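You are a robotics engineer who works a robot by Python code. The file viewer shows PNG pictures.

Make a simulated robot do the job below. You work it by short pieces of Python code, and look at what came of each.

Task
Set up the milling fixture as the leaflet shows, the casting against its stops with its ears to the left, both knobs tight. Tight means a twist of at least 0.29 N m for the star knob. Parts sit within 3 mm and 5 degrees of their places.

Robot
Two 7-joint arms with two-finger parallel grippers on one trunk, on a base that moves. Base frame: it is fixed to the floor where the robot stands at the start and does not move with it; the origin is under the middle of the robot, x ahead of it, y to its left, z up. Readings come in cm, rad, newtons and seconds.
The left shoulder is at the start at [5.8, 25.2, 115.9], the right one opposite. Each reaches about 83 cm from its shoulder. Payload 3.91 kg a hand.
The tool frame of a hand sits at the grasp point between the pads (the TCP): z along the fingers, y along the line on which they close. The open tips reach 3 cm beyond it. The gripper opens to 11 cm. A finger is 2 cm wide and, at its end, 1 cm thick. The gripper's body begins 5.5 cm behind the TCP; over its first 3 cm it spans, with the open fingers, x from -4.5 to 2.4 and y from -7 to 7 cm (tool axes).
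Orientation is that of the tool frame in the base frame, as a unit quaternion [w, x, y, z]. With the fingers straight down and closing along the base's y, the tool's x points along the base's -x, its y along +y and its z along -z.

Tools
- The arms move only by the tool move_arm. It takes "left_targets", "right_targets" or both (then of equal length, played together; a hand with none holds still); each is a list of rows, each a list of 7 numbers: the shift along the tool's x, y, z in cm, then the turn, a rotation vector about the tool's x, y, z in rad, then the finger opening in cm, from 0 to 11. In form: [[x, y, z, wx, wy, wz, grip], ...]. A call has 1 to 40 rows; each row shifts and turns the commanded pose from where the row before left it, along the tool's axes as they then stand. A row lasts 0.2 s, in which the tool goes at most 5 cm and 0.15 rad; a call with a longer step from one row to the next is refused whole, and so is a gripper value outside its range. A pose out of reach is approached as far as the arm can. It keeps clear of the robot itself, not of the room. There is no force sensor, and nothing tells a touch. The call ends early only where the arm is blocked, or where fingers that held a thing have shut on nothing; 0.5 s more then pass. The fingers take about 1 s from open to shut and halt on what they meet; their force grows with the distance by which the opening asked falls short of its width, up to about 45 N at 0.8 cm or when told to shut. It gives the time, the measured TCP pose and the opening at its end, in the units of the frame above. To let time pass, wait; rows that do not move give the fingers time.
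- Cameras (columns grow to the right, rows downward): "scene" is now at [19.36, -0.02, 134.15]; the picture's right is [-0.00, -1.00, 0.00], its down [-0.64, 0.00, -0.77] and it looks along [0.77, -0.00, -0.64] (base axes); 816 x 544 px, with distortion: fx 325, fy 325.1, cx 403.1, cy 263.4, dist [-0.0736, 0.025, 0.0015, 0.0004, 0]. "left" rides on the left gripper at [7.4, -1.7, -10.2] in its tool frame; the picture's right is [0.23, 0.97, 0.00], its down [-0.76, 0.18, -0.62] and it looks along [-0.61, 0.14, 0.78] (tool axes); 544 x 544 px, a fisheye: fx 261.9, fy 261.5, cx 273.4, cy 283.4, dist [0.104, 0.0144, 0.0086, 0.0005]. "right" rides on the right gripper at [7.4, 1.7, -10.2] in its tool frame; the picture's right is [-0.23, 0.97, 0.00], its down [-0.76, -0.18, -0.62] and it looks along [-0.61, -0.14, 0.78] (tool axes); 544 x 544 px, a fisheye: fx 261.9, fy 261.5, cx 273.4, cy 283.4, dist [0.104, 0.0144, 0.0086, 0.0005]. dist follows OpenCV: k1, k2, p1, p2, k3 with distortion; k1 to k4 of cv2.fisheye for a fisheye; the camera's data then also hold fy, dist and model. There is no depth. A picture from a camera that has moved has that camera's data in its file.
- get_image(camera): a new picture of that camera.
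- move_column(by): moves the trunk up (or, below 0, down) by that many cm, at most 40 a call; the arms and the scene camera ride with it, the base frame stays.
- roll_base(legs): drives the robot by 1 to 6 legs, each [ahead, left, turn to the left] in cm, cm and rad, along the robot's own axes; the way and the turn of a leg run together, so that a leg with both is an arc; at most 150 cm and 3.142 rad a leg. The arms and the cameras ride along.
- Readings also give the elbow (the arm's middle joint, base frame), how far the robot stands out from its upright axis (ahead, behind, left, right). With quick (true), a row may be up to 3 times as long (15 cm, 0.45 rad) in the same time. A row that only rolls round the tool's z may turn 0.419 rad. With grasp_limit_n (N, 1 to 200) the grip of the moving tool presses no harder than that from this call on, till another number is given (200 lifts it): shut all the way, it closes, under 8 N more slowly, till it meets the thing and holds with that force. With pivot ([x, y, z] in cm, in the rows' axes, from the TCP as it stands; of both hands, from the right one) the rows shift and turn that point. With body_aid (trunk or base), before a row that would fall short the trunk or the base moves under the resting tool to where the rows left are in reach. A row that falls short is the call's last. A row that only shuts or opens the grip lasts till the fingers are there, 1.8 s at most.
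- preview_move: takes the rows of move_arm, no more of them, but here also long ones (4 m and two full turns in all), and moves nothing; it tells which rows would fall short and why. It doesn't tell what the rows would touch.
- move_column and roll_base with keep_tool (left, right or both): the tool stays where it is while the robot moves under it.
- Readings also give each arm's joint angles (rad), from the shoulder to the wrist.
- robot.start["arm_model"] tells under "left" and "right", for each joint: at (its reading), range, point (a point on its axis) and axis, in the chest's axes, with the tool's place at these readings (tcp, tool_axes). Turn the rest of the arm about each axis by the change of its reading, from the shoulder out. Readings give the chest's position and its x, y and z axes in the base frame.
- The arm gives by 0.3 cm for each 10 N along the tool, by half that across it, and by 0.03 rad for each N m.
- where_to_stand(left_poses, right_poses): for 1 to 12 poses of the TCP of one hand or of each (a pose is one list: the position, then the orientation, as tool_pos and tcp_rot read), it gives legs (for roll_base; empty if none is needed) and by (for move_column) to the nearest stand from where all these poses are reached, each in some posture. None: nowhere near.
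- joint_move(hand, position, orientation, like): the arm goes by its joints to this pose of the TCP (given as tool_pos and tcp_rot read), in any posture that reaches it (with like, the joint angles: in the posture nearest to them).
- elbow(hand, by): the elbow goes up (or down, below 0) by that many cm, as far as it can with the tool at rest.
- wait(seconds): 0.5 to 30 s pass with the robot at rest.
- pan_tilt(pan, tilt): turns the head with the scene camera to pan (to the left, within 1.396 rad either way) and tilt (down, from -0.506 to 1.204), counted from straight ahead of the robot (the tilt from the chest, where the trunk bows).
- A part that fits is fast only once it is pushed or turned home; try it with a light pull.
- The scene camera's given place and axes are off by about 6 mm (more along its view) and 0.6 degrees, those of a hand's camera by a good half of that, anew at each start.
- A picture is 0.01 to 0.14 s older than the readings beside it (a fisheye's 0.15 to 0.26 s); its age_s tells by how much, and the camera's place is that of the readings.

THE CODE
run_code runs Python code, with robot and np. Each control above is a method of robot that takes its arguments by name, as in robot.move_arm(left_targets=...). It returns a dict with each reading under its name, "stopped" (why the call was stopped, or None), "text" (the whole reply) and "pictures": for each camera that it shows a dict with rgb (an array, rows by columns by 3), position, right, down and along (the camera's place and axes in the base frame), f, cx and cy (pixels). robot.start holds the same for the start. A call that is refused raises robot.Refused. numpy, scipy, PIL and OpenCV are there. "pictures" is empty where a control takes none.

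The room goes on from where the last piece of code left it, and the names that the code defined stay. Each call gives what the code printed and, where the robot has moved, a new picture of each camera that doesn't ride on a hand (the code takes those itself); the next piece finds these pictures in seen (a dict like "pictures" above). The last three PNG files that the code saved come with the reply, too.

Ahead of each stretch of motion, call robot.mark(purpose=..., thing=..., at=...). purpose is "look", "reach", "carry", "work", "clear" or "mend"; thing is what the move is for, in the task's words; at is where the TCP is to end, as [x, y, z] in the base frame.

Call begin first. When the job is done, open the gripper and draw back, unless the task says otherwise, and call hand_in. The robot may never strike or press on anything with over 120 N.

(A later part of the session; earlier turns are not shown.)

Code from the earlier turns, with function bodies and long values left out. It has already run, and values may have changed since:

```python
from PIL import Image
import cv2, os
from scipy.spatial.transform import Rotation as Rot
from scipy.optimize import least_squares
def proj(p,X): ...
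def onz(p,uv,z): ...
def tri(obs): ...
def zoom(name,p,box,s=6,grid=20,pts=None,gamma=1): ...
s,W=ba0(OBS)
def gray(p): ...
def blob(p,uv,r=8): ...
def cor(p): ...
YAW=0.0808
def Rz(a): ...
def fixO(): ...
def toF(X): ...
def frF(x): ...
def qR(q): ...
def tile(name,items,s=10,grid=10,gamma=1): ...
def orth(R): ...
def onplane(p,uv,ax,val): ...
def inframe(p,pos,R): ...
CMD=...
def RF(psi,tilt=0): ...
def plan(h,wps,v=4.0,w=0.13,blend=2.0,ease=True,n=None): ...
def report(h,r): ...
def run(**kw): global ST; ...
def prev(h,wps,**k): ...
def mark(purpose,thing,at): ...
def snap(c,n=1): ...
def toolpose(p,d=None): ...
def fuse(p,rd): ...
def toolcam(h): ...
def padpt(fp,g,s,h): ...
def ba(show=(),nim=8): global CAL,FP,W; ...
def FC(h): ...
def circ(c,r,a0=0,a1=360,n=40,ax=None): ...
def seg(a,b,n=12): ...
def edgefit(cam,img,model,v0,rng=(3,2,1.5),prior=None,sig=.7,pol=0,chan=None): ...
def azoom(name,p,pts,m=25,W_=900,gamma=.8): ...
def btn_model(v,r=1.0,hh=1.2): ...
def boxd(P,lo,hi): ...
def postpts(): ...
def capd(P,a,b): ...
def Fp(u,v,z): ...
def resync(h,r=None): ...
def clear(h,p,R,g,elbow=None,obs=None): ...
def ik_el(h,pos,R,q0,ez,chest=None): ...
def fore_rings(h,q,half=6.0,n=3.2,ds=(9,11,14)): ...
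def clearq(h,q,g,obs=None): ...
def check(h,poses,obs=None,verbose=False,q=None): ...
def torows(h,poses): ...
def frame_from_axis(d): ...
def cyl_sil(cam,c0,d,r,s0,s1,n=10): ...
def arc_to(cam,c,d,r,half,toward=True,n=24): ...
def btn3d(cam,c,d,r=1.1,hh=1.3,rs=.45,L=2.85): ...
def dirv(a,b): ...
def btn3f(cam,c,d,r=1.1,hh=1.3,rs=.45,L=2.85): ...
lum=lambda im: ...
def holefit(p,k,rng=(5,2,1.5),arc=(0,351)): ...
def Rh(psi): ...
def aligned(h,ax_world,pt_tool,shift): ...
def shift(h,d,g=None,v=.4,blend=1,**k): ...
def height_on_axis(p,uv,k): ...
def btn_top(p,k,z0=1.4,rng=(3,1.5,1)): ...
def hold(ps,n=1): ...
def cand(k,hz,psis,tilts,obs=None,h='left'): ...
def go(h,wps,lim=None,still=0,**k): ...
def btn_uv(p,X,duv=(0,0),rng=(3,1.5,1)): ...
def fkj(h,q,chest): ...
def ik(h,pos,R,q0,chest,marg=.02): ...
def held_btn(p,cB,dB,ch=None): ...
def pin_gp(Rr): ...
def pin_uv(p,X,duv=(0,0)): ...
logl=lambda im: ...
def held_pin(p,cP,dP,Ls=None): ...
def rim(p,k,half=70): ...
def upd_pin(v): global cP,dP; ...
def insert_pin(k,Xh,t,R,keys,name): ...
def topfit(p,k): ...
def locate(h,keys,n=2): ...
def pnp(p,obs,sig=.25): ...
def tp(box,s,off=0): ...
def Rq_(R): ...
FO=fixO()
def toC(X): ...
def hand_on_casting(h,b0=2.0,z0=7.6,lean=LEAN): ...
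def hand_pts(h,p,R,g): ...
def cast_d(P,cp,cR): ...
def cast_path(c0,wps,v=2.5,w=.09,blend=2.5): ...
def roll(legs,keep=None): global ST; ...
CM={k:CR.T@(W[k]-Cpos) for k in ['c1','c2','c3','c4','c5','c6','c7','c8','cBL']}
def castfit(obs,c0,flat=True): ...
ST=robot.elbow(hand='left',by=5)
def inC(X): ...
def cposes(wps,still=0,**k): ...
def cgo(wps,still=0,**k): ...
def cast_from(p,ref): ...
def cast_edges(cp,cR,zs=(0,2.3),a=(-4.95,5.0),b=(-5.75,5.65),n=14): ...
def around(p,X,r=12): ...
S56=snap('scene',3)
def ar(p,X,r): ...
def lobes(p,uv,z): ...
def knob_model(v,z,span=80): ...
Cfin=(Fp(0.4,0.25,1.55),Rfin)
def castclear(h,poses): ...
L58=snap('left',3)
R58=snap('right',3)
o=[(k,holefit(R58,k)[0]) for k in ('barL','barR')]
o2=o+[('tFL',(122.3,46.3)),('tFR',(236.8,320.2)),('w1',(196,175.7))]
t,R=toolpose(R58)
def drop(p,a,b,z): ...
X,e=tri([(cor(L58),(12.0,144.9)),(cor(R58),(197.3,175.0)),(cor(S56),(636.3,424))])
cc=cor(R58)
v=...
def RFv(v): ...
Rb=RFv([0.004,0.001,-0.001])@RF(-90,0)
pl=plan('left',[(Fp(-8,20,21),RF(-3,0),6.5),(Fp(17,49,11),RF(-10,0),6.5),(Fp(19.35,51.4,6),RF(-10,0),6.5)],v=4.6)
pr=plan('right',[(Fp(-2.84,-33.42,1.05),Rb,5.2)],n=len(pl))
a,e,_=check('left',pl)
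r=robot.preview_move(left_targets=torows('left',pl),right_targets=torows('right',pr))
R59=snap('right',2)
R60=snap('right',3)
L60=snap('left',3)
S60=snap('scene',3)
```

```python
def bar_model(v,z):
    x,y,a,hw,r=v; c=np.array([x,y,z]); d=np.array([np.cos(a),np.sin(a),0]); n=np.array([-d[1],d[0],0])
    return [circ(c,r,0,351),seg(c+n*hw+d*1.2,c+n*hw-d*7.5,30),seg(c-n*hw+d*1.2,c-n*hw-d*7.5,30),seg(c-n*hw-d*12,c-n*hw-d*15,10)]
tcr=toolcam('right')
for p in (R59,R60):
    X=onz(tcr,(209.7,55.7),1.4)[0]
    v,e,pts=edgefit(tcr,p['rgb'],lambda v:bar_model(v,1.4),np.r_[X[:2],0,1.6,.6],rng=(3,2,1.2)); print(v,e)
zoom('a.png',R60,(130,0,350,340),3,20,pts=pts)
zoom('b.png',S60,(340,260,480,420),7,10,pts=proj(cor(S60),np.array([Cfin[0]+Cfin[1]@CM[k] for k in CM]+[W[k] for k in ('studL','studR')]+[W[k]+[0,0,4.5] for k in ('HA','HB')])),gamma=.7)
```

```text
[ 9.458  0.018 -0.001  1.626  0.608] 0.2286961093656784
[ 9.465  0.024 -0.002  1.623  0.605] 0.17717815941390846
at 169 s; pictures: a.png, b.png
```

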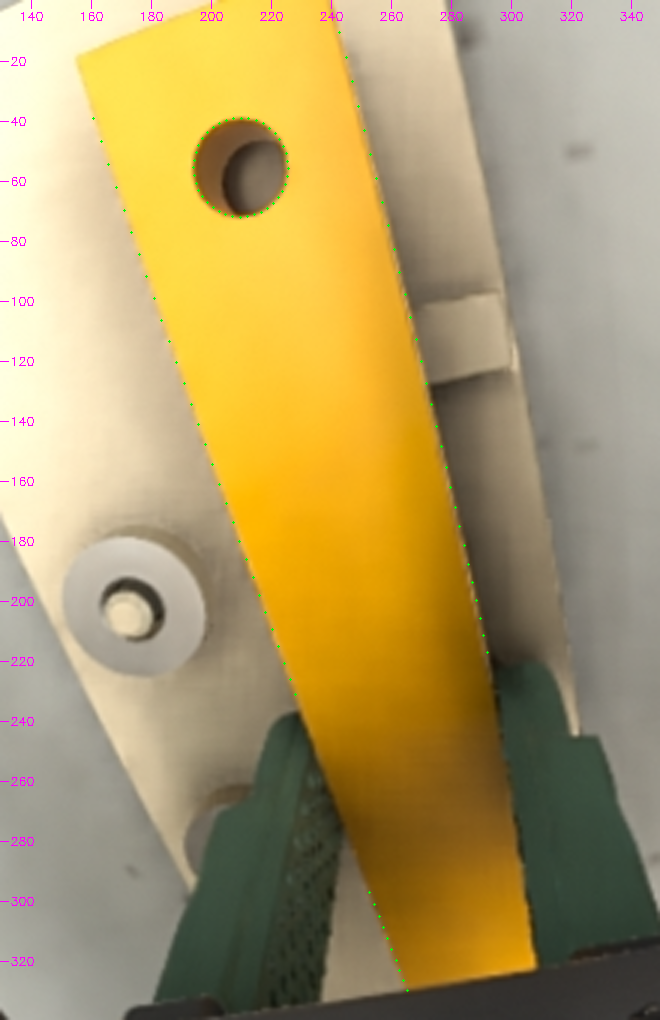

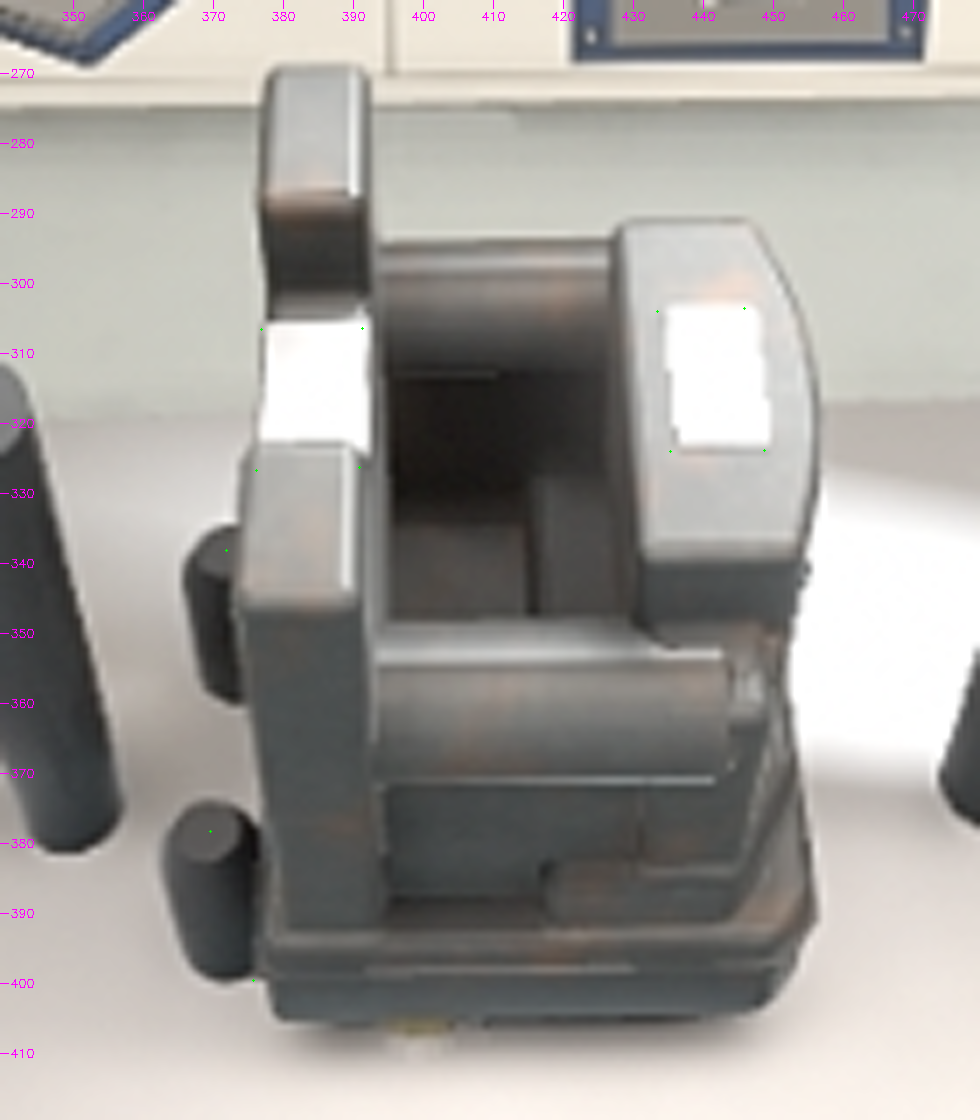

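```python
Rb2=RFv([0.004,0.001,0.0])@RF(-90,0)
pr=plan('right',[(Fp(-2.84,-33.3,4.5),Rb,0,2.0),(Fp(-1.5,-29,23),Rb2,0),(Fp(0,-20,24),Rb2,0),(Fp(0.08,0.2,23.4),Rb2,0),(Fp(0.08,0.2,21.3),Rb2,0,1.5)],v=3.3)
check('right',pr)
def barpts(p,R): return p+np.stack(np.meshgrid(np.linspace(-11.55,11.5,60),[-1.6,0,1.6],[1.4,3.0]),-1).reshape(-1,3)@R.T
O=postpts(); print(np.round([(np.linalg.norm(barpts(p,R)[:,None]-O[None,:,:3],axis=2)-O[:,3]).min() for p,R,g in pr],1))
mark('carry','clamp bar',pr[-1][0]); run(right=hold(pr,2))
R61=snap('right',3); fuse(R61,ST); S61=snap('scene',3)
zoom('a.png',R61,(60,0,480,380),3,20)
zoom('b.png',S61,(290,240,550,360),6,10)
```

```text
20 rows; min clear {'body': 11.1, 'bump': 11.4, 'fing': 2.8, 'cam': 11.5, 'brk': 13.2, 'disc': 13.8, 'wrist': 18.1, 'fore': 17.3} ikerr 0.0 q [ 2.51  0.29 -1.71  1.84 -1.09  1.46 -0.08] elbow [ 61. -37. 132.]
[11.4 11.3 11.  10.4  9.6  8.9  8.2  7.8  6.3  4.2  2.9  3.   2.9  2.8  2.6  2.5  2.3  1.6  0.7  0.3]
right t 173.7 F [-0.01  0.25 21.38] err [-0.09  0.05  0.08] [-0.003  0.003 -0.   ] gap 3.15 q [2.524, 0.288, -1.728, 1.834, -1.079, 1.449, -0.091] stop None
  >> ["right joints allow a turn about the tool's z of: [3.316, -2.967]"]
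at 174 s; pictures: scene, a.png, b.png
```

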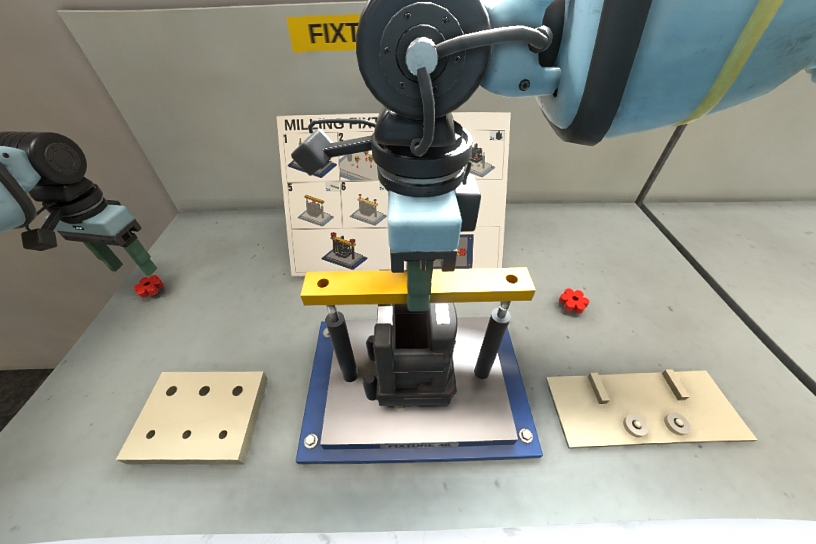

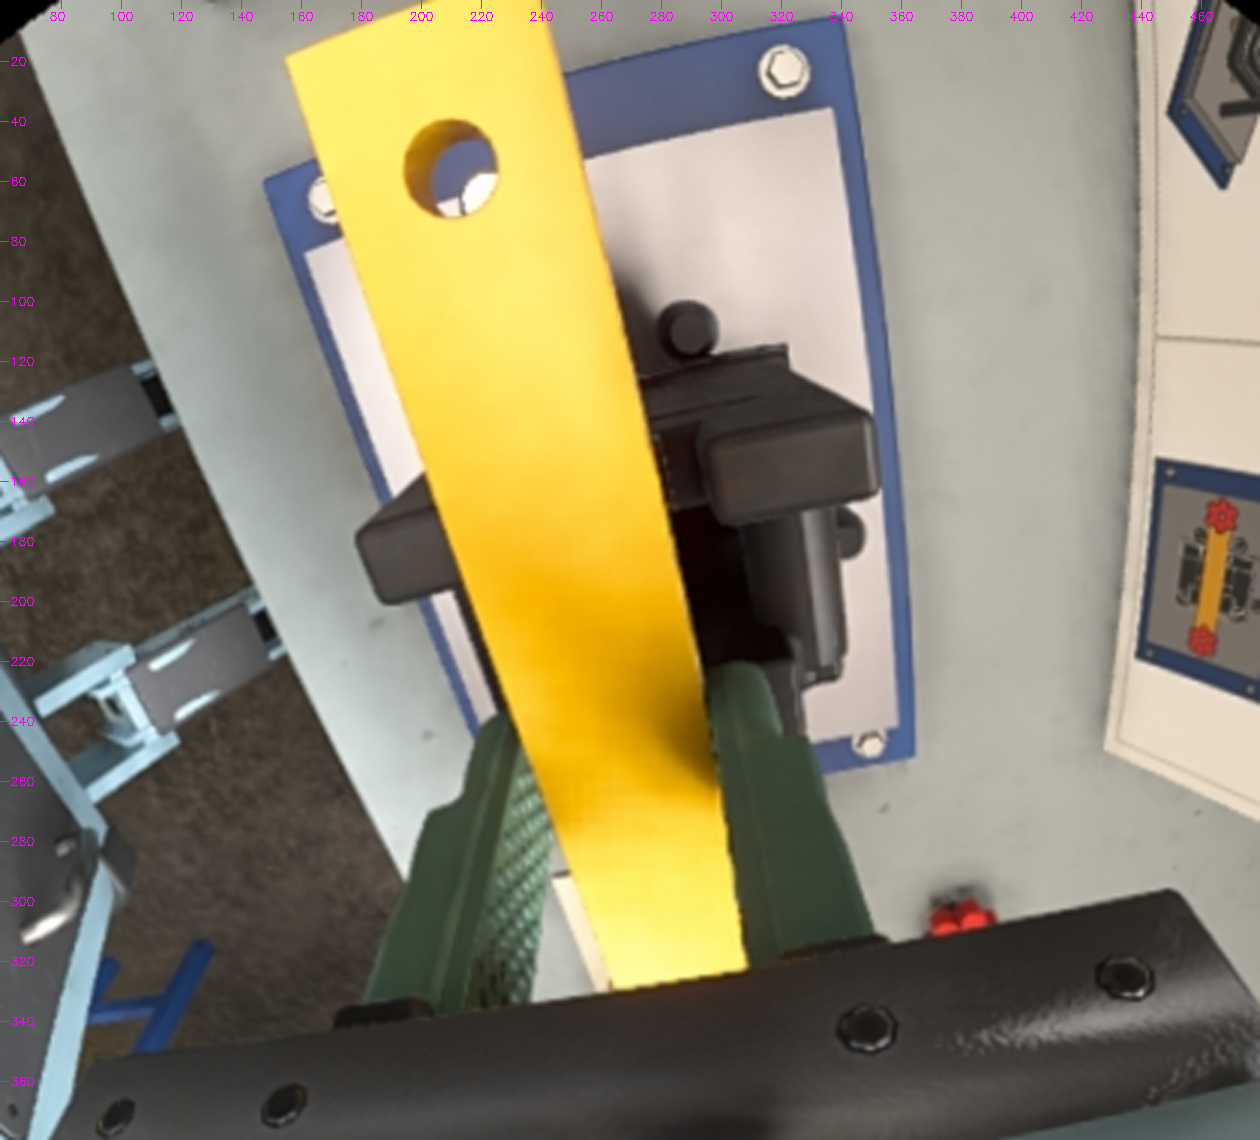

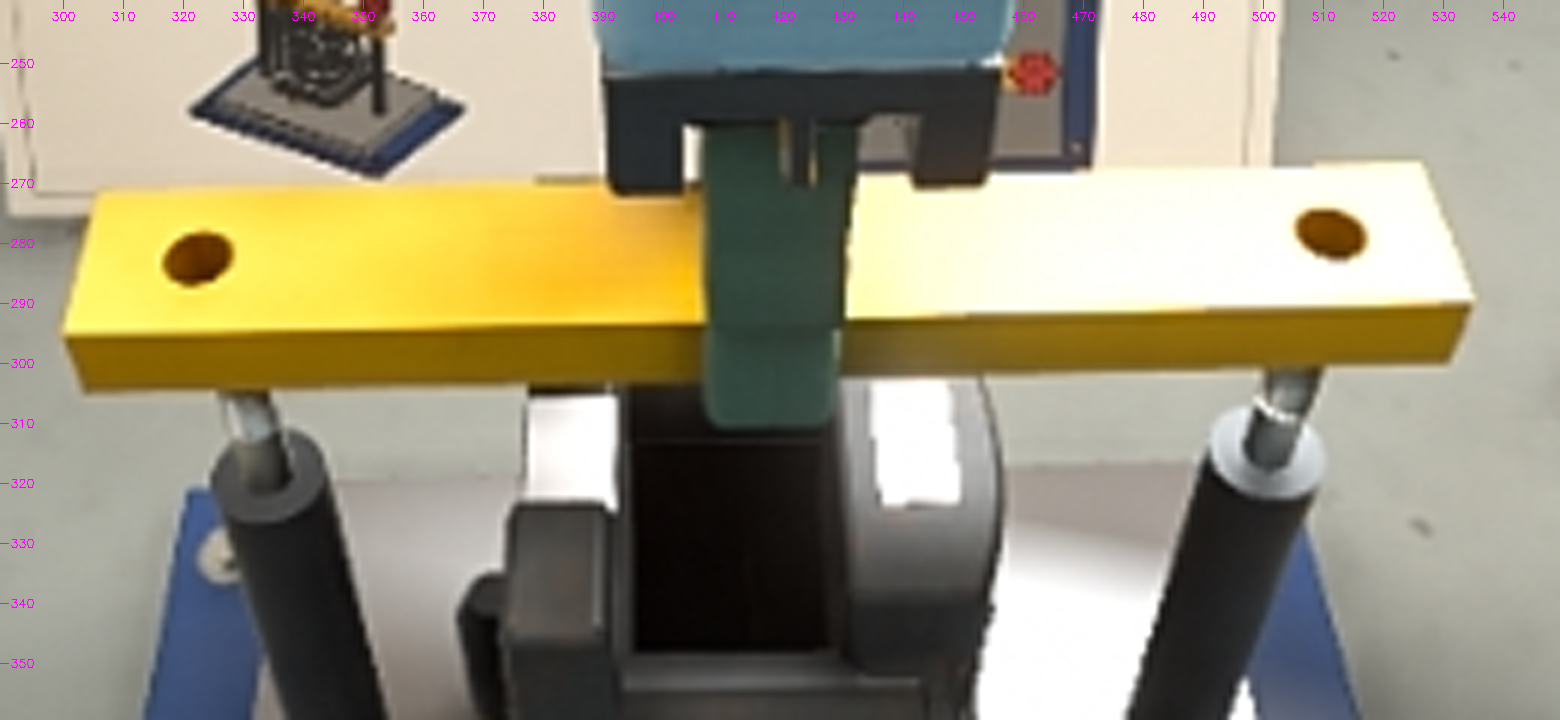

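```python
kr=['pFL','pBL','pBR','bFL','bBL','bBR']
tile('a.png',[around(R61,W[k],8) for k in kr]+[around(R61,W['HB']+[0,0,4.5],12)],10,5,.8)
print([np.round(proj(cor(R61),W[k])[0],1) for k in kr])
tile('b.png',[(R61,(185,30,240,90),proj(cor(R61),circ(W['studL'],.5)))]+[ar(S60,W[k],20) for k in ('studL','studR')],12,5)
print(proj(cor(S60),np.array([W['studL'],W['studR']])), S60['position'],S61['position'])
a=gray(S60)[400:470,290:550].astype(np.float32); b=gray(S61)[400:470,290:550].astype(np.float32); print(cv2.phaseCorrelate(a,b))
v,e,pts=edgefit(tcr,R61['rgb'],lambda v:bar_model(v,1.3),np.r_[9.45,0,0,1.6,.6],rng=(3,2,1.2)); print(v,e); VB=v
```

```text
[array([160.6,  83.9]), array([336.4,  35.8]), array([358.4, 242.1]), array([146.5,  60.4]), array([339.6,   4.5]), array([365.1, 252.3])]
[[328.021 296.655]
 [507.635 293.097]] [ 42.17  -6.33 133.5 ] [ 42.18  -6.32 133.58]
((0.010970697349790726, 0.21475450384883032), 0.8837576501163436)
[9.438 0.042 0.    1.615 0.596] 0.1642863426536803
at 174 s; pictures: a.png, b.png
```

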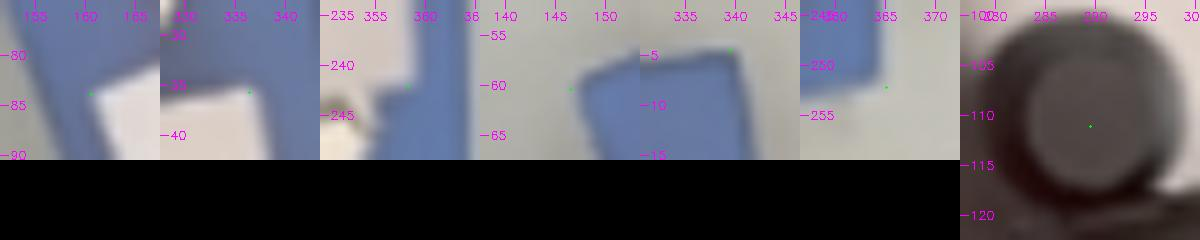

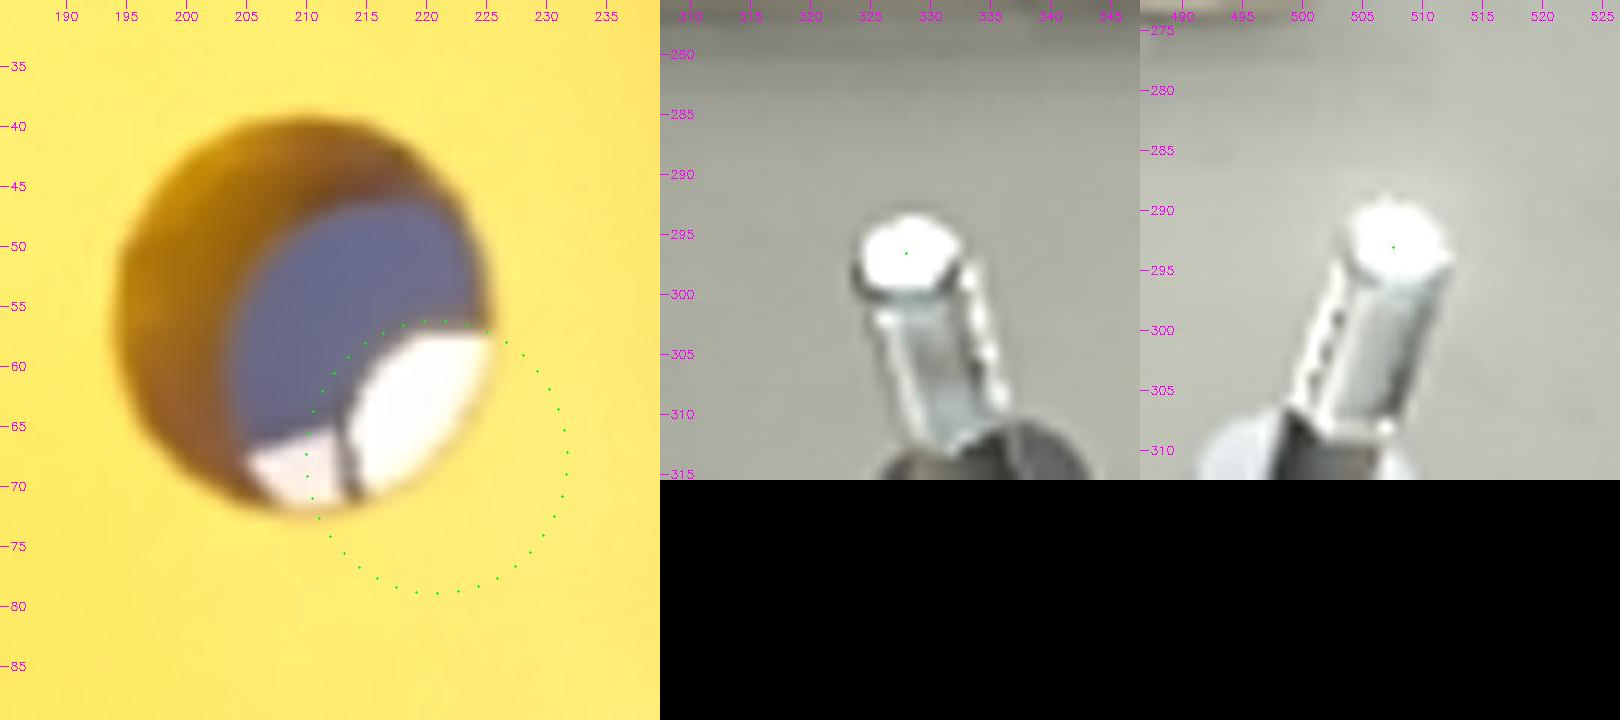

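```python
pnp(R61,[('pFL',(160.5,83.8)),('pBL',(336.9,35.3)),('pBR',(359,242)),('bFL',(147,59.5)),('bBL',(340.1,4.3)),('bBR',(364.7,251.9)),(W['HB']+[0,0,4.5],(289.6,110.7)),('studL',(223,67.5))],.3)
t,R=toolpose(R61); print('act-cmd',(t-CMD['right']['p'])@Rz(YAW),Rot.from_matrix(R@RF(-90).T).as_rotvec()@Rz(YAW))
hL=np.array([VB[0],VB[1],1.3]); hR=hL-19.0*np.array([np.cos(VB[2]),np.sin(VB[2]),0])
print('hand cam: holes',toF(t+R@hL),toF(t+R@hR),'studs',toF(W['studL']),toF(W['studR']))
cc=cor(S61)
for hh,k,su in ((hL,'studL',(328.3,296.6+.2)),(hR,'studR',(508.1,292.6+.2))):
    X=t+R@hh; u=blob(S61,proj(cc,X)[0],9)[0]
    print(u,toF(onz(cc,u,X[2])[0]),toF(onz(cc,su,W[k][2])[0]))
```

```text
pnp [-0.102  0.025  0.011 -0.002 -0.002  0.001] [ 0.4 -0.3 -0.   0.2 -0.5 -0.2 -0.2  0.4 -0.1 -0.   0.5  0.   0.6  0.2 -0.4 -0.1]
act-cmd [-0.126  0.064  0.07 ] [-0.001  0.001  0.001]
hand cam: holes [-0.017  9.7   20.059] [ 0.002 -9.3   20.082] studs [ 0.019  9.471 17.762] [-0.019 -9.456 17.754]
[322.537 282.691] [ 0.004  9.636 20.059] [ 0.057  9.469 17.762]
[511.414 278.623] [-0.01  -9.344 20.082] [ 0.078 -9.535 17.754]
at 174 s; pictures: none, as the robot has not moved
```

```python
Rb3=RFv([0.001,-0.001,-0.001])@Rb2
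mark('carry','clamp bar',Fp(0.12,0.015,16.65))
go('right',[(Fp(0.12,0.015,21.0),Rb3,0,.4),(Fp(0.12,0.015,19.8),Rb3,0,.5)],blend=1.0,still=1)
R62=snap('right',2); fuse(R62,ST); S62=snap('scene',2)
v,e,pts=edgefit(tcr,R62['rgb'],lambda v:bar_model(v,1.3),VB,rng=(3,2,1.2)); print(v,e)
tile('a.png',[(R62,(170,10,260,100)),(S62,(290,250,550,340))],5,10)
```

```text
right t 175.7 F [-0.06 -0.1  19.98] err [-0.18 -0.11  0.18] [-0.004  0.004  0.001] gap 3.15 q [2.501, 0.297, -1.744, 1.857, -1.107, 1.426, -0.08] stop None
  >> ["right joints allow a turn about the tool's z of: [3.316, -2.967]"]
[ 9.441  0.04  -0.     1.613  0.596] 0.14837394616277447
at 176 s; pictures: scene, a.png
```

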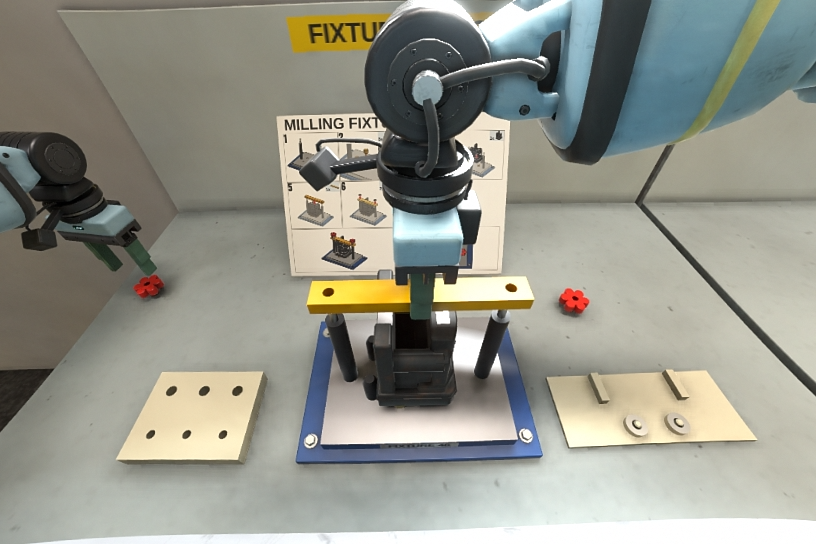

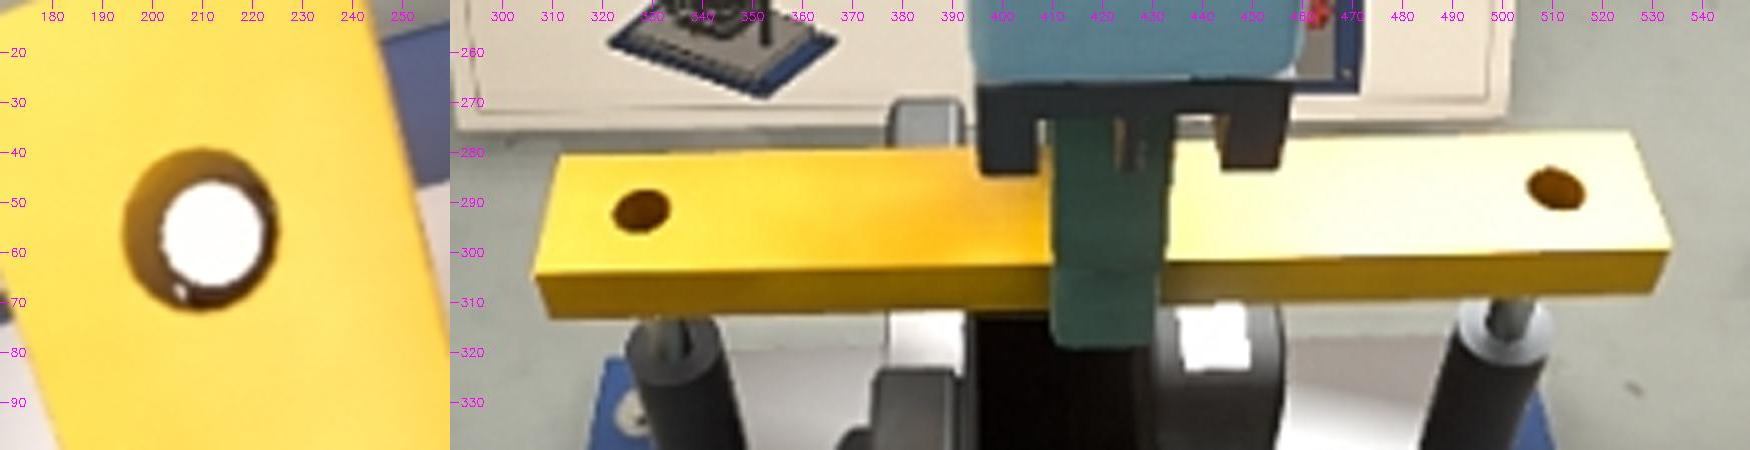

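```python
s=onz(tcr,(212,56.3),2.19)[0]; d=s[:2]-v[:2]; print(s,d)
d=np.clip(d,-.1,.1)*.7
tgt=Fp(0.12+d[1],0.015+d[0],16.55)
print(np.round((Rb3[:,:2].T@Rz(YAW)),2))
go('right',[(tgt+[0,0,2.6],Rb3,0,.7),(tgt,Rb3,0,.7)],blend=1.5,still=1)
R63=snap('right',2); fuse(R63,ST); S63=snap('scene',2)
v,e,pts=edgefit(tcr,R63['rgb'],lambda v:bar_model(v,1.3),VB,rng=(3,2,1.2)); print(v,e)
tile('a.png',[(R63,(150,0,260,100)),(S63,(290,270,550,370))],5,10)
```

```text
[ 9.556 -0.024  2.19 ] [ 0.115 -0.063]
[[ 0.    1.    0.01]
 [ 1.   -0.   -0.  ]]
right t 177.4 F [ 0.1   0.09 16.72] err [0.02 0.01 0.17] [-0.004  0.001  0.001] gap 3.15 q [2.454, 0.29, -1.78, 1.89, -1.168, 1.375, -0.052] stop None
  >> ["right joints allow a turn about the tool's z of: [3.491, -2.967]"]
[9.398 0.05  0.002 1.608 0.574] 0.10841239207564385
at 177 s; pictures: scene, a.png
```

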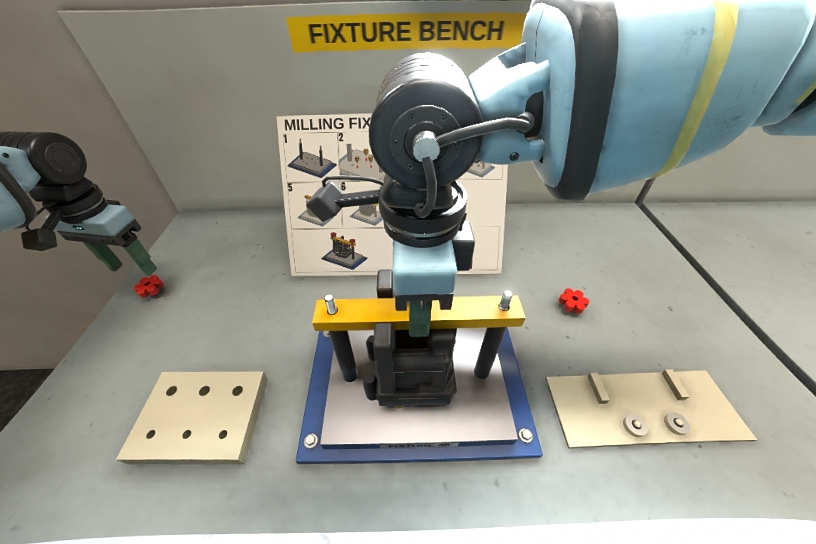

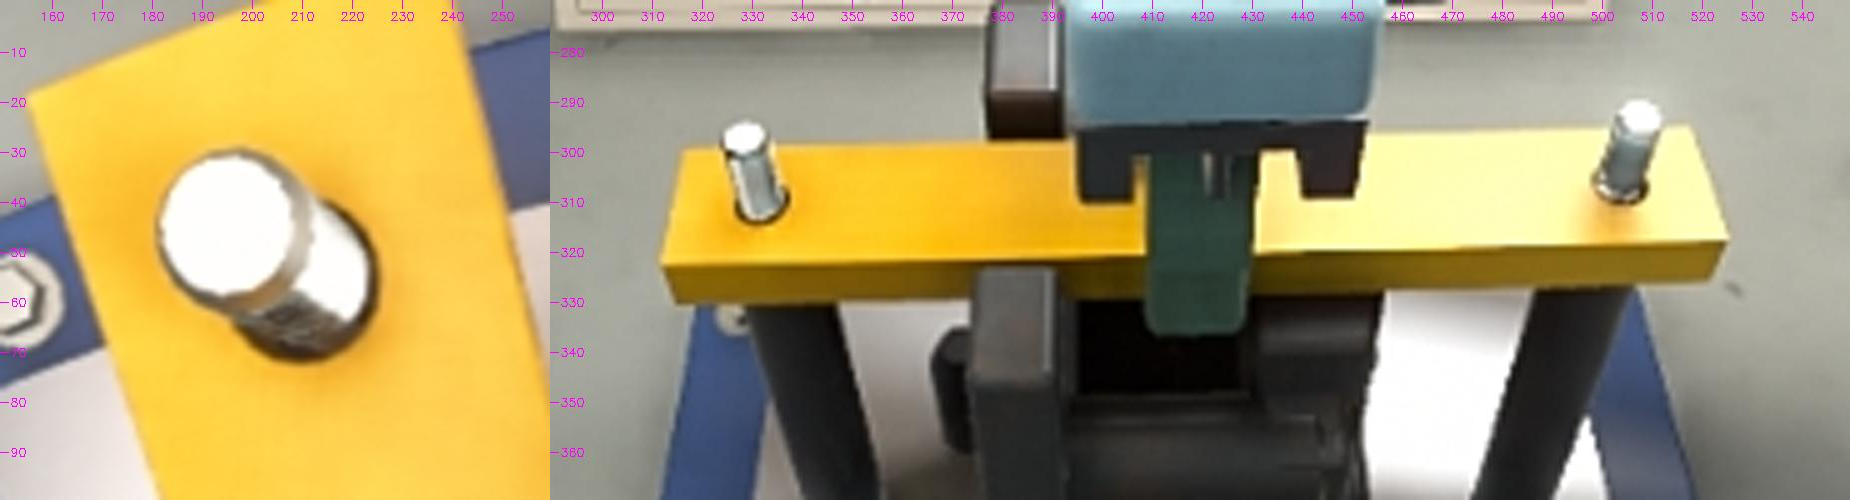

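```python
mark('work','clamp bar',CMD['right']['p']-[0,0,.3])
go('right',[(CMD['right']['p']-[0,0,.3],None,0,.3)],blend=1,still=1)
R64=snap('right',2); fuse(R64,ST); S64=snap('scene',2)
print(cv2.phaseCorrelate(gray(S63)[314:336,305:370].astype(np.float32),gray(S64)[314:336,305:370].astype(np.float32)))
print([np.round(toF(onz(cor(R60),u,FO[2]-1.7)[0]),2) for u in [(294,97),(301,123)]])
zoom('a.png',S64,(570,360,710,445),8,10)
tile('b.png',[(p,(160,10,240,90)) for p in (R63,R64)]+[(p,(300,285,380,365)) for p in (S63,S64)],5,10)
print(robot.start['arm_model']['right'].keys() if isinstance(robot.start['arm_model']['right'],dict) else '')
```

```text
right t 178.1 F [ 0.1   0.09 16.71] err [0.02 0.01 0.46] [-0.004  0.001  0.001] gap 3.15 q [2.454, 0.29, -1.778, 1.888, -1.168, 1.377, -0.052] stop None
  >> ["right joints allow a turn about the tool's z of: [3.491, -2.967]"]
((0.09408271203290752, -0.06657326688438303), 1.0066617208498496)
[array([  0.13, -26.38,  -1.7 ]), array([  0.22, -27.6 ,  -1.7 ])]
dict_keys(['at', 'range', 'point', 'axis', 'slides', 'tcp', 'tool_axes'])
at 178 s; pictures: scene, a.png, b.png
```

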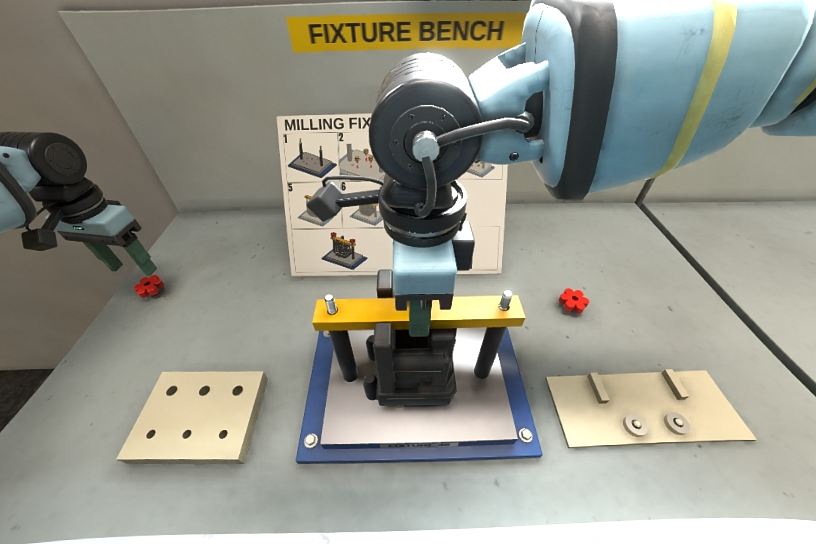

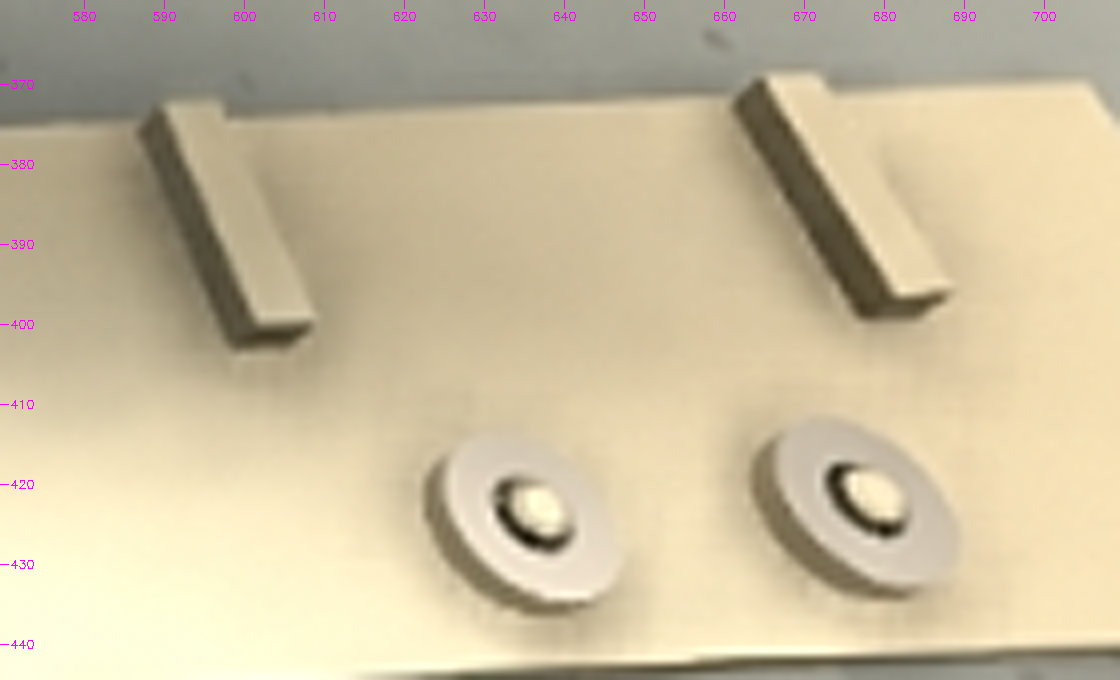

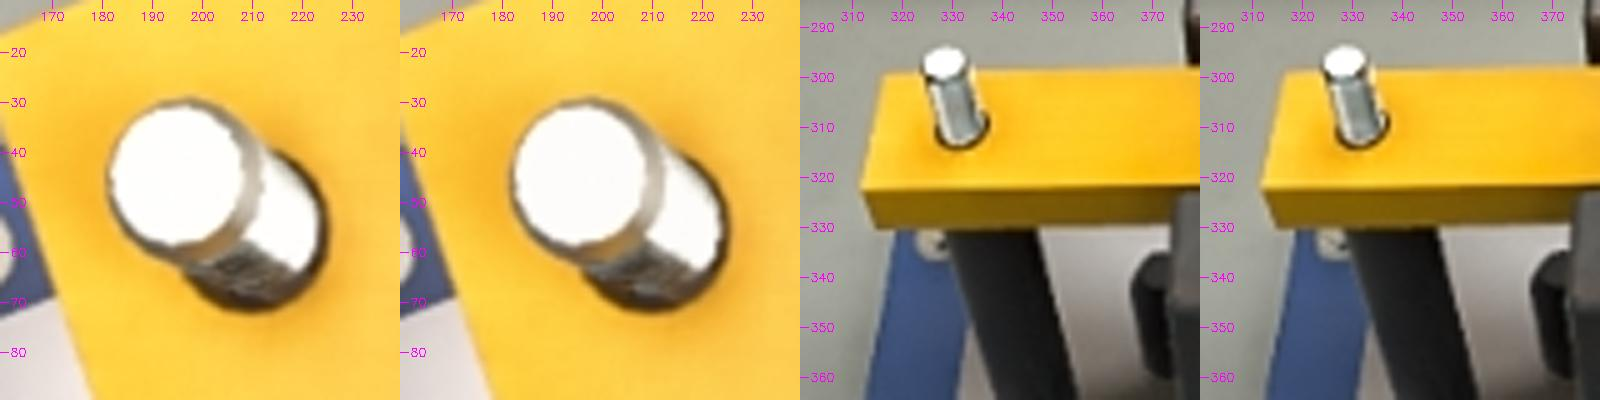

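```python
p0=CMD['right']['p']
mark('clear','clamp bar',p0+[0,0,4])
run(right=[(p0+[0,0,.3],Rb3,4.3)]*2+[(p0+[0,0,z],Rb3,4.3) for z in (.4,1.2,2.8,4)])
pr=plan('right',[(Fp(-3,-3,22.8),Rb,4.3),(Fp(-6,-15,22.5),Rb,4.3),(Fp(-7.4,-28.5,11),Rb,4.3),(Fp(-7.47,-29.86,2.2),Rb,4.3,3)],v=4)
a,e,q=check('right',pr); print(castclear('right',pr)); print(robot.start['arm_model']['right']['range'])
r=robot.preview_move(right_targets=torows('right',pr)); print(r['text'])
assert a>1.2 and 'every row is in reach' in r['text']
mark('reach','washer',pr[-1][0]); run(right=hold(pr,2))
R65=snap('right',3); fuse(R65,ST); S65=snap('scene',3)
zoom('a.png',R65,(130,30,430,340),4,20,pts=proj(cor(R65),np.array([W[k] for k in ('w1','w2','tFL','tBL')])))
```

```text
right t 179.9 F [-0.09 -0.02 20.49] err [-0.17 -0.11  0.24] [-0.004  0.001  0.001] gap 4.29 q [2.513, 0.293, -1.74, 1.85, -1.094, 1.433, -0.084] stop None
  >> ["right joints allow a turn about the tool's z of: [3.316, -2.967]"]
14 rows; min clear {'body': 9.6, 'bump': 10.6, 'fing': 2.0, 'cam': 7.4, 'brk': 10.5, 'disc': 13.3, 'wrist': 15.9, 'fore': 16.9} ikerr 0.0 q [ 2.27  1.34 -2.09  2.44 -1.72  1.36 -0.47] elbow [ 44. -63. 117.]
[ 3.2  5.2  6.   7.3  9.7 12.1 14.5 13.7 13.9 14.5 14.7 14.8 15.1 15.3]
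[[-1.15192, 2.96706], [-0.40143, 2.56563], [-2.56563, 2.56563], [0.03491, 2.51327], [-2.86234, 2.86234], [-2.00713, 2.00713], [-3.00197, 3.00197]]
every row is in reach
right t 183.2 F [ -7.54 -30.13   2.43] err [-0.07 -0.27  0.23] [-0.003  0.     0.001] gap 4.29 q [2.262, 1.351, -2.061, 2.442, -1.709, 1.377, -0.476] stop None
  >> ["right joints allow a turn about the tool's z of: [3.491, -2.443]"]
at 183 s; pictures: scene, a.png
```

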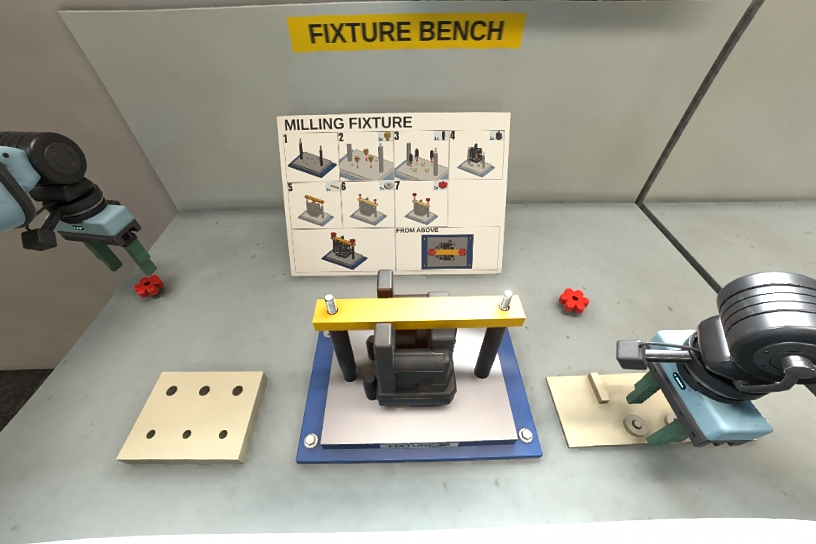

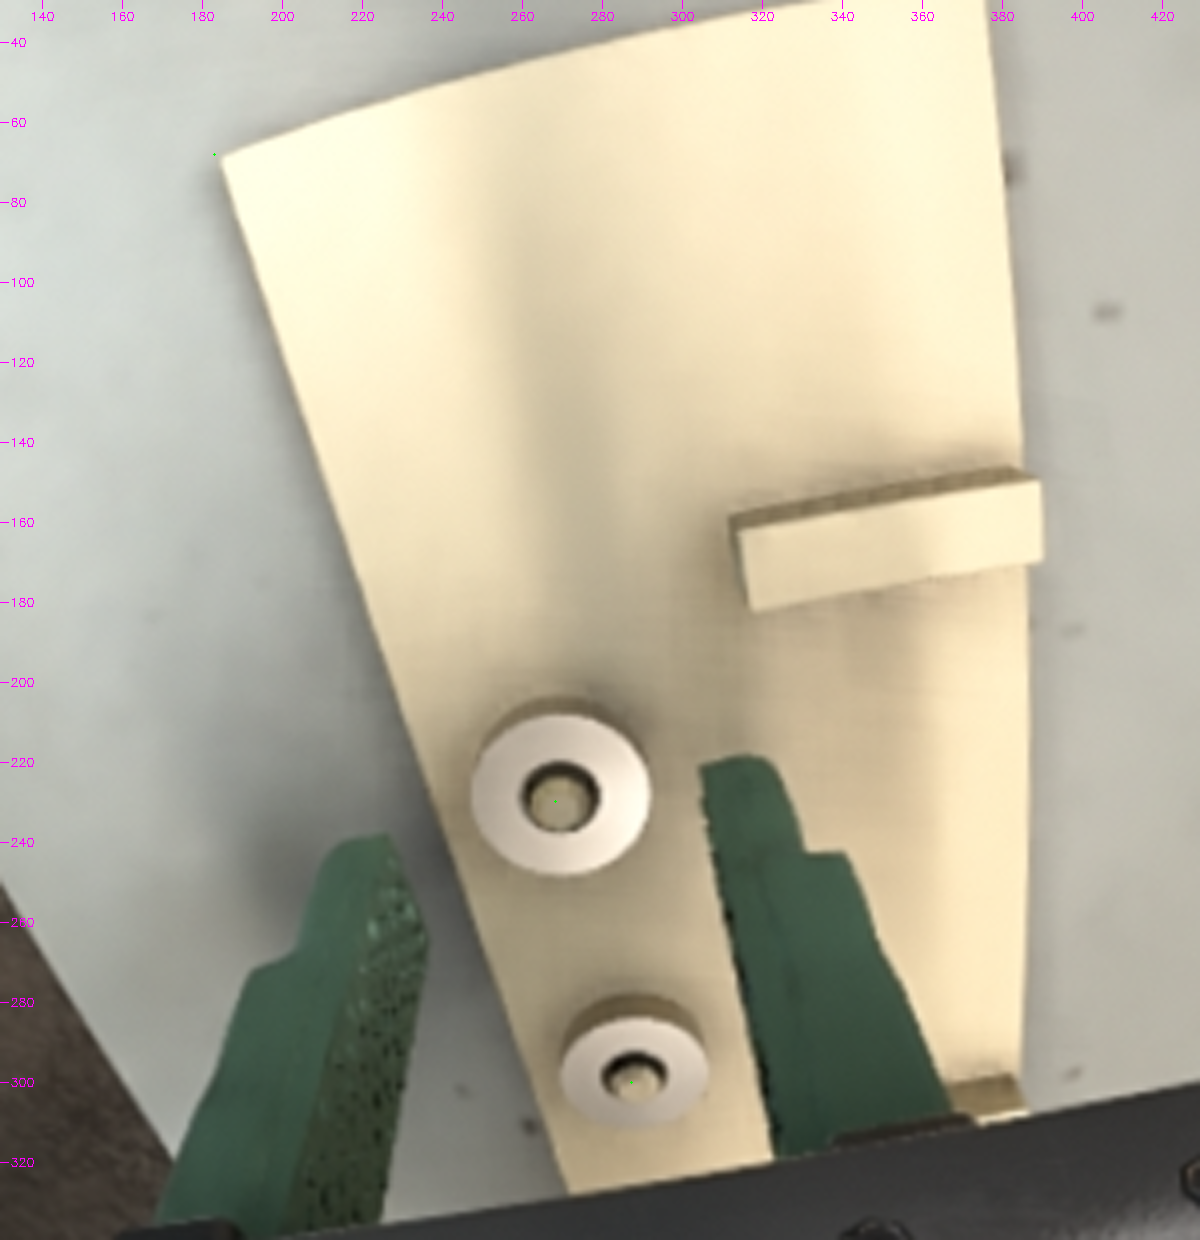

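```python
def washer_fit(p,c0,r=1.4,rh=.625,free_z=True,arcs=((0,351),),cam=None):
    cam=cam or toolcam(p['cam'])
    def m(v): 
        c=np.r_[v[:2],v[2] if free_z else c0[2]]
        return [circ(c,r if free_z else v[2],a,b) for a,b in arcs]
    v,e,pts=edgefit(cam,p['rgb'],m,np.r_[c0[:2],c0[2] if free_z else r],rng=(2.5,1.5,1.0),pol=-1,chan=lum); print(np.round(v,3),round(e,2)); return v,pts
c1=onz(tcr,(269.3,228),4.53)[0]; c2=onz(tcr,(288,297.5),4.53)[0]
v1,p1=washer_fit(R65,c1); v1b,_=washer_fit(R65,c1,free_z=False); v2,p2=washer_fit(R65,c2,free_z=False)
pnp(R65,[('tFL',(184.2,68.5)),('w1',(269,230.5)),('w2',(288.3,300.5))],.3); t,R=toolpose(R65); print(toF(t),'act-cmd',(t-CMD['right']['p'])@Rz(YAW),Rot.from_matrix(R@RF(-90).T).as_rotvec()@Rz(YAW))
zoom('a.png',R65,(235,190,325,320),8,10,pts=np.vstack([p1,p2]))
```

```text
[0.05  0.063 4.555] 0.08
[0.062 0.066 1.398] 0.08
[-5.907  0.054  1.39 ] 0.07
pnp [-0.045  0.029 -0.019  0.     0.     0.   ] [-0.1  0.1  0.3 -0.1 -0.2  0.1]
[ -7.554 -30.08    2.451] act-cmd [-0.084 -0.22   0.251] [0.002 0.003 0.002]
at 183 s; pictures: a.png
```

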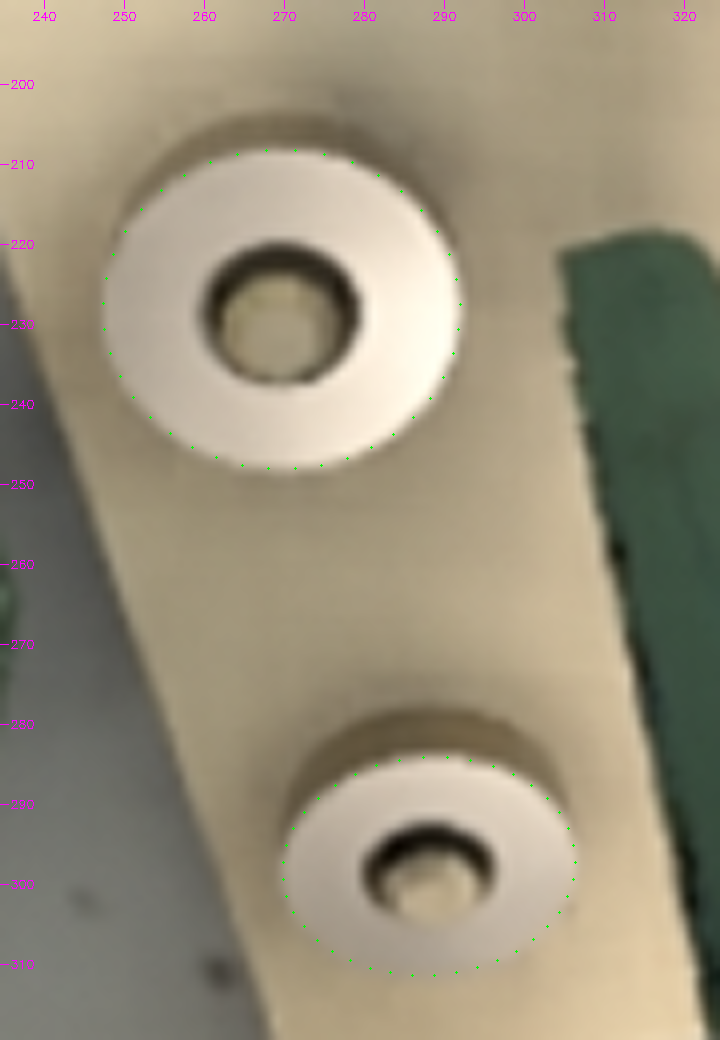

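```python
Rw=RFv([-0.001,-0.002,-0.001])@Rb
Gw1=CMD['right']['p']+Rb@np.array([0.085,0.055,2.43]); print(toF(Gw1))
mark('reach','washer',Gw1)
pr=plan('right',[(Gw1,Rw,3.8)],v=.9,blend=1.5)
run(right=pr+[(Gw1,Rw,3.8)]+[(Gw1,Rw,0)]*2,grasp_limit_n=25)
R66=snap('right',3); fuse(R66,ST)
v,pts=washer_fit(R66,np.array([-0.035,0.01,2.12]),arcs=((-70,70),(110,250)))
zoom('a.png',R66,(200,180,360,320),6,10,pts=pts)
```

```text
[ -7.417 -29.765  -0.23 ]
right t 185.6 F [ -7.46 -30.02   0.28] err [-0.04 -0.25  0.51] [-0.005  0.005  0.002] gap 2.69 q [2.196, 1.328, -2.086, 2.423, -1.782, 1.325, -0.456] stop None
  >> ["right joints allow a turn about the tool's z of: [3.316, -2.443]"]
[-0.023  0.017  2.063] 0.1
at 186 s; pictures: scene, a.png
```

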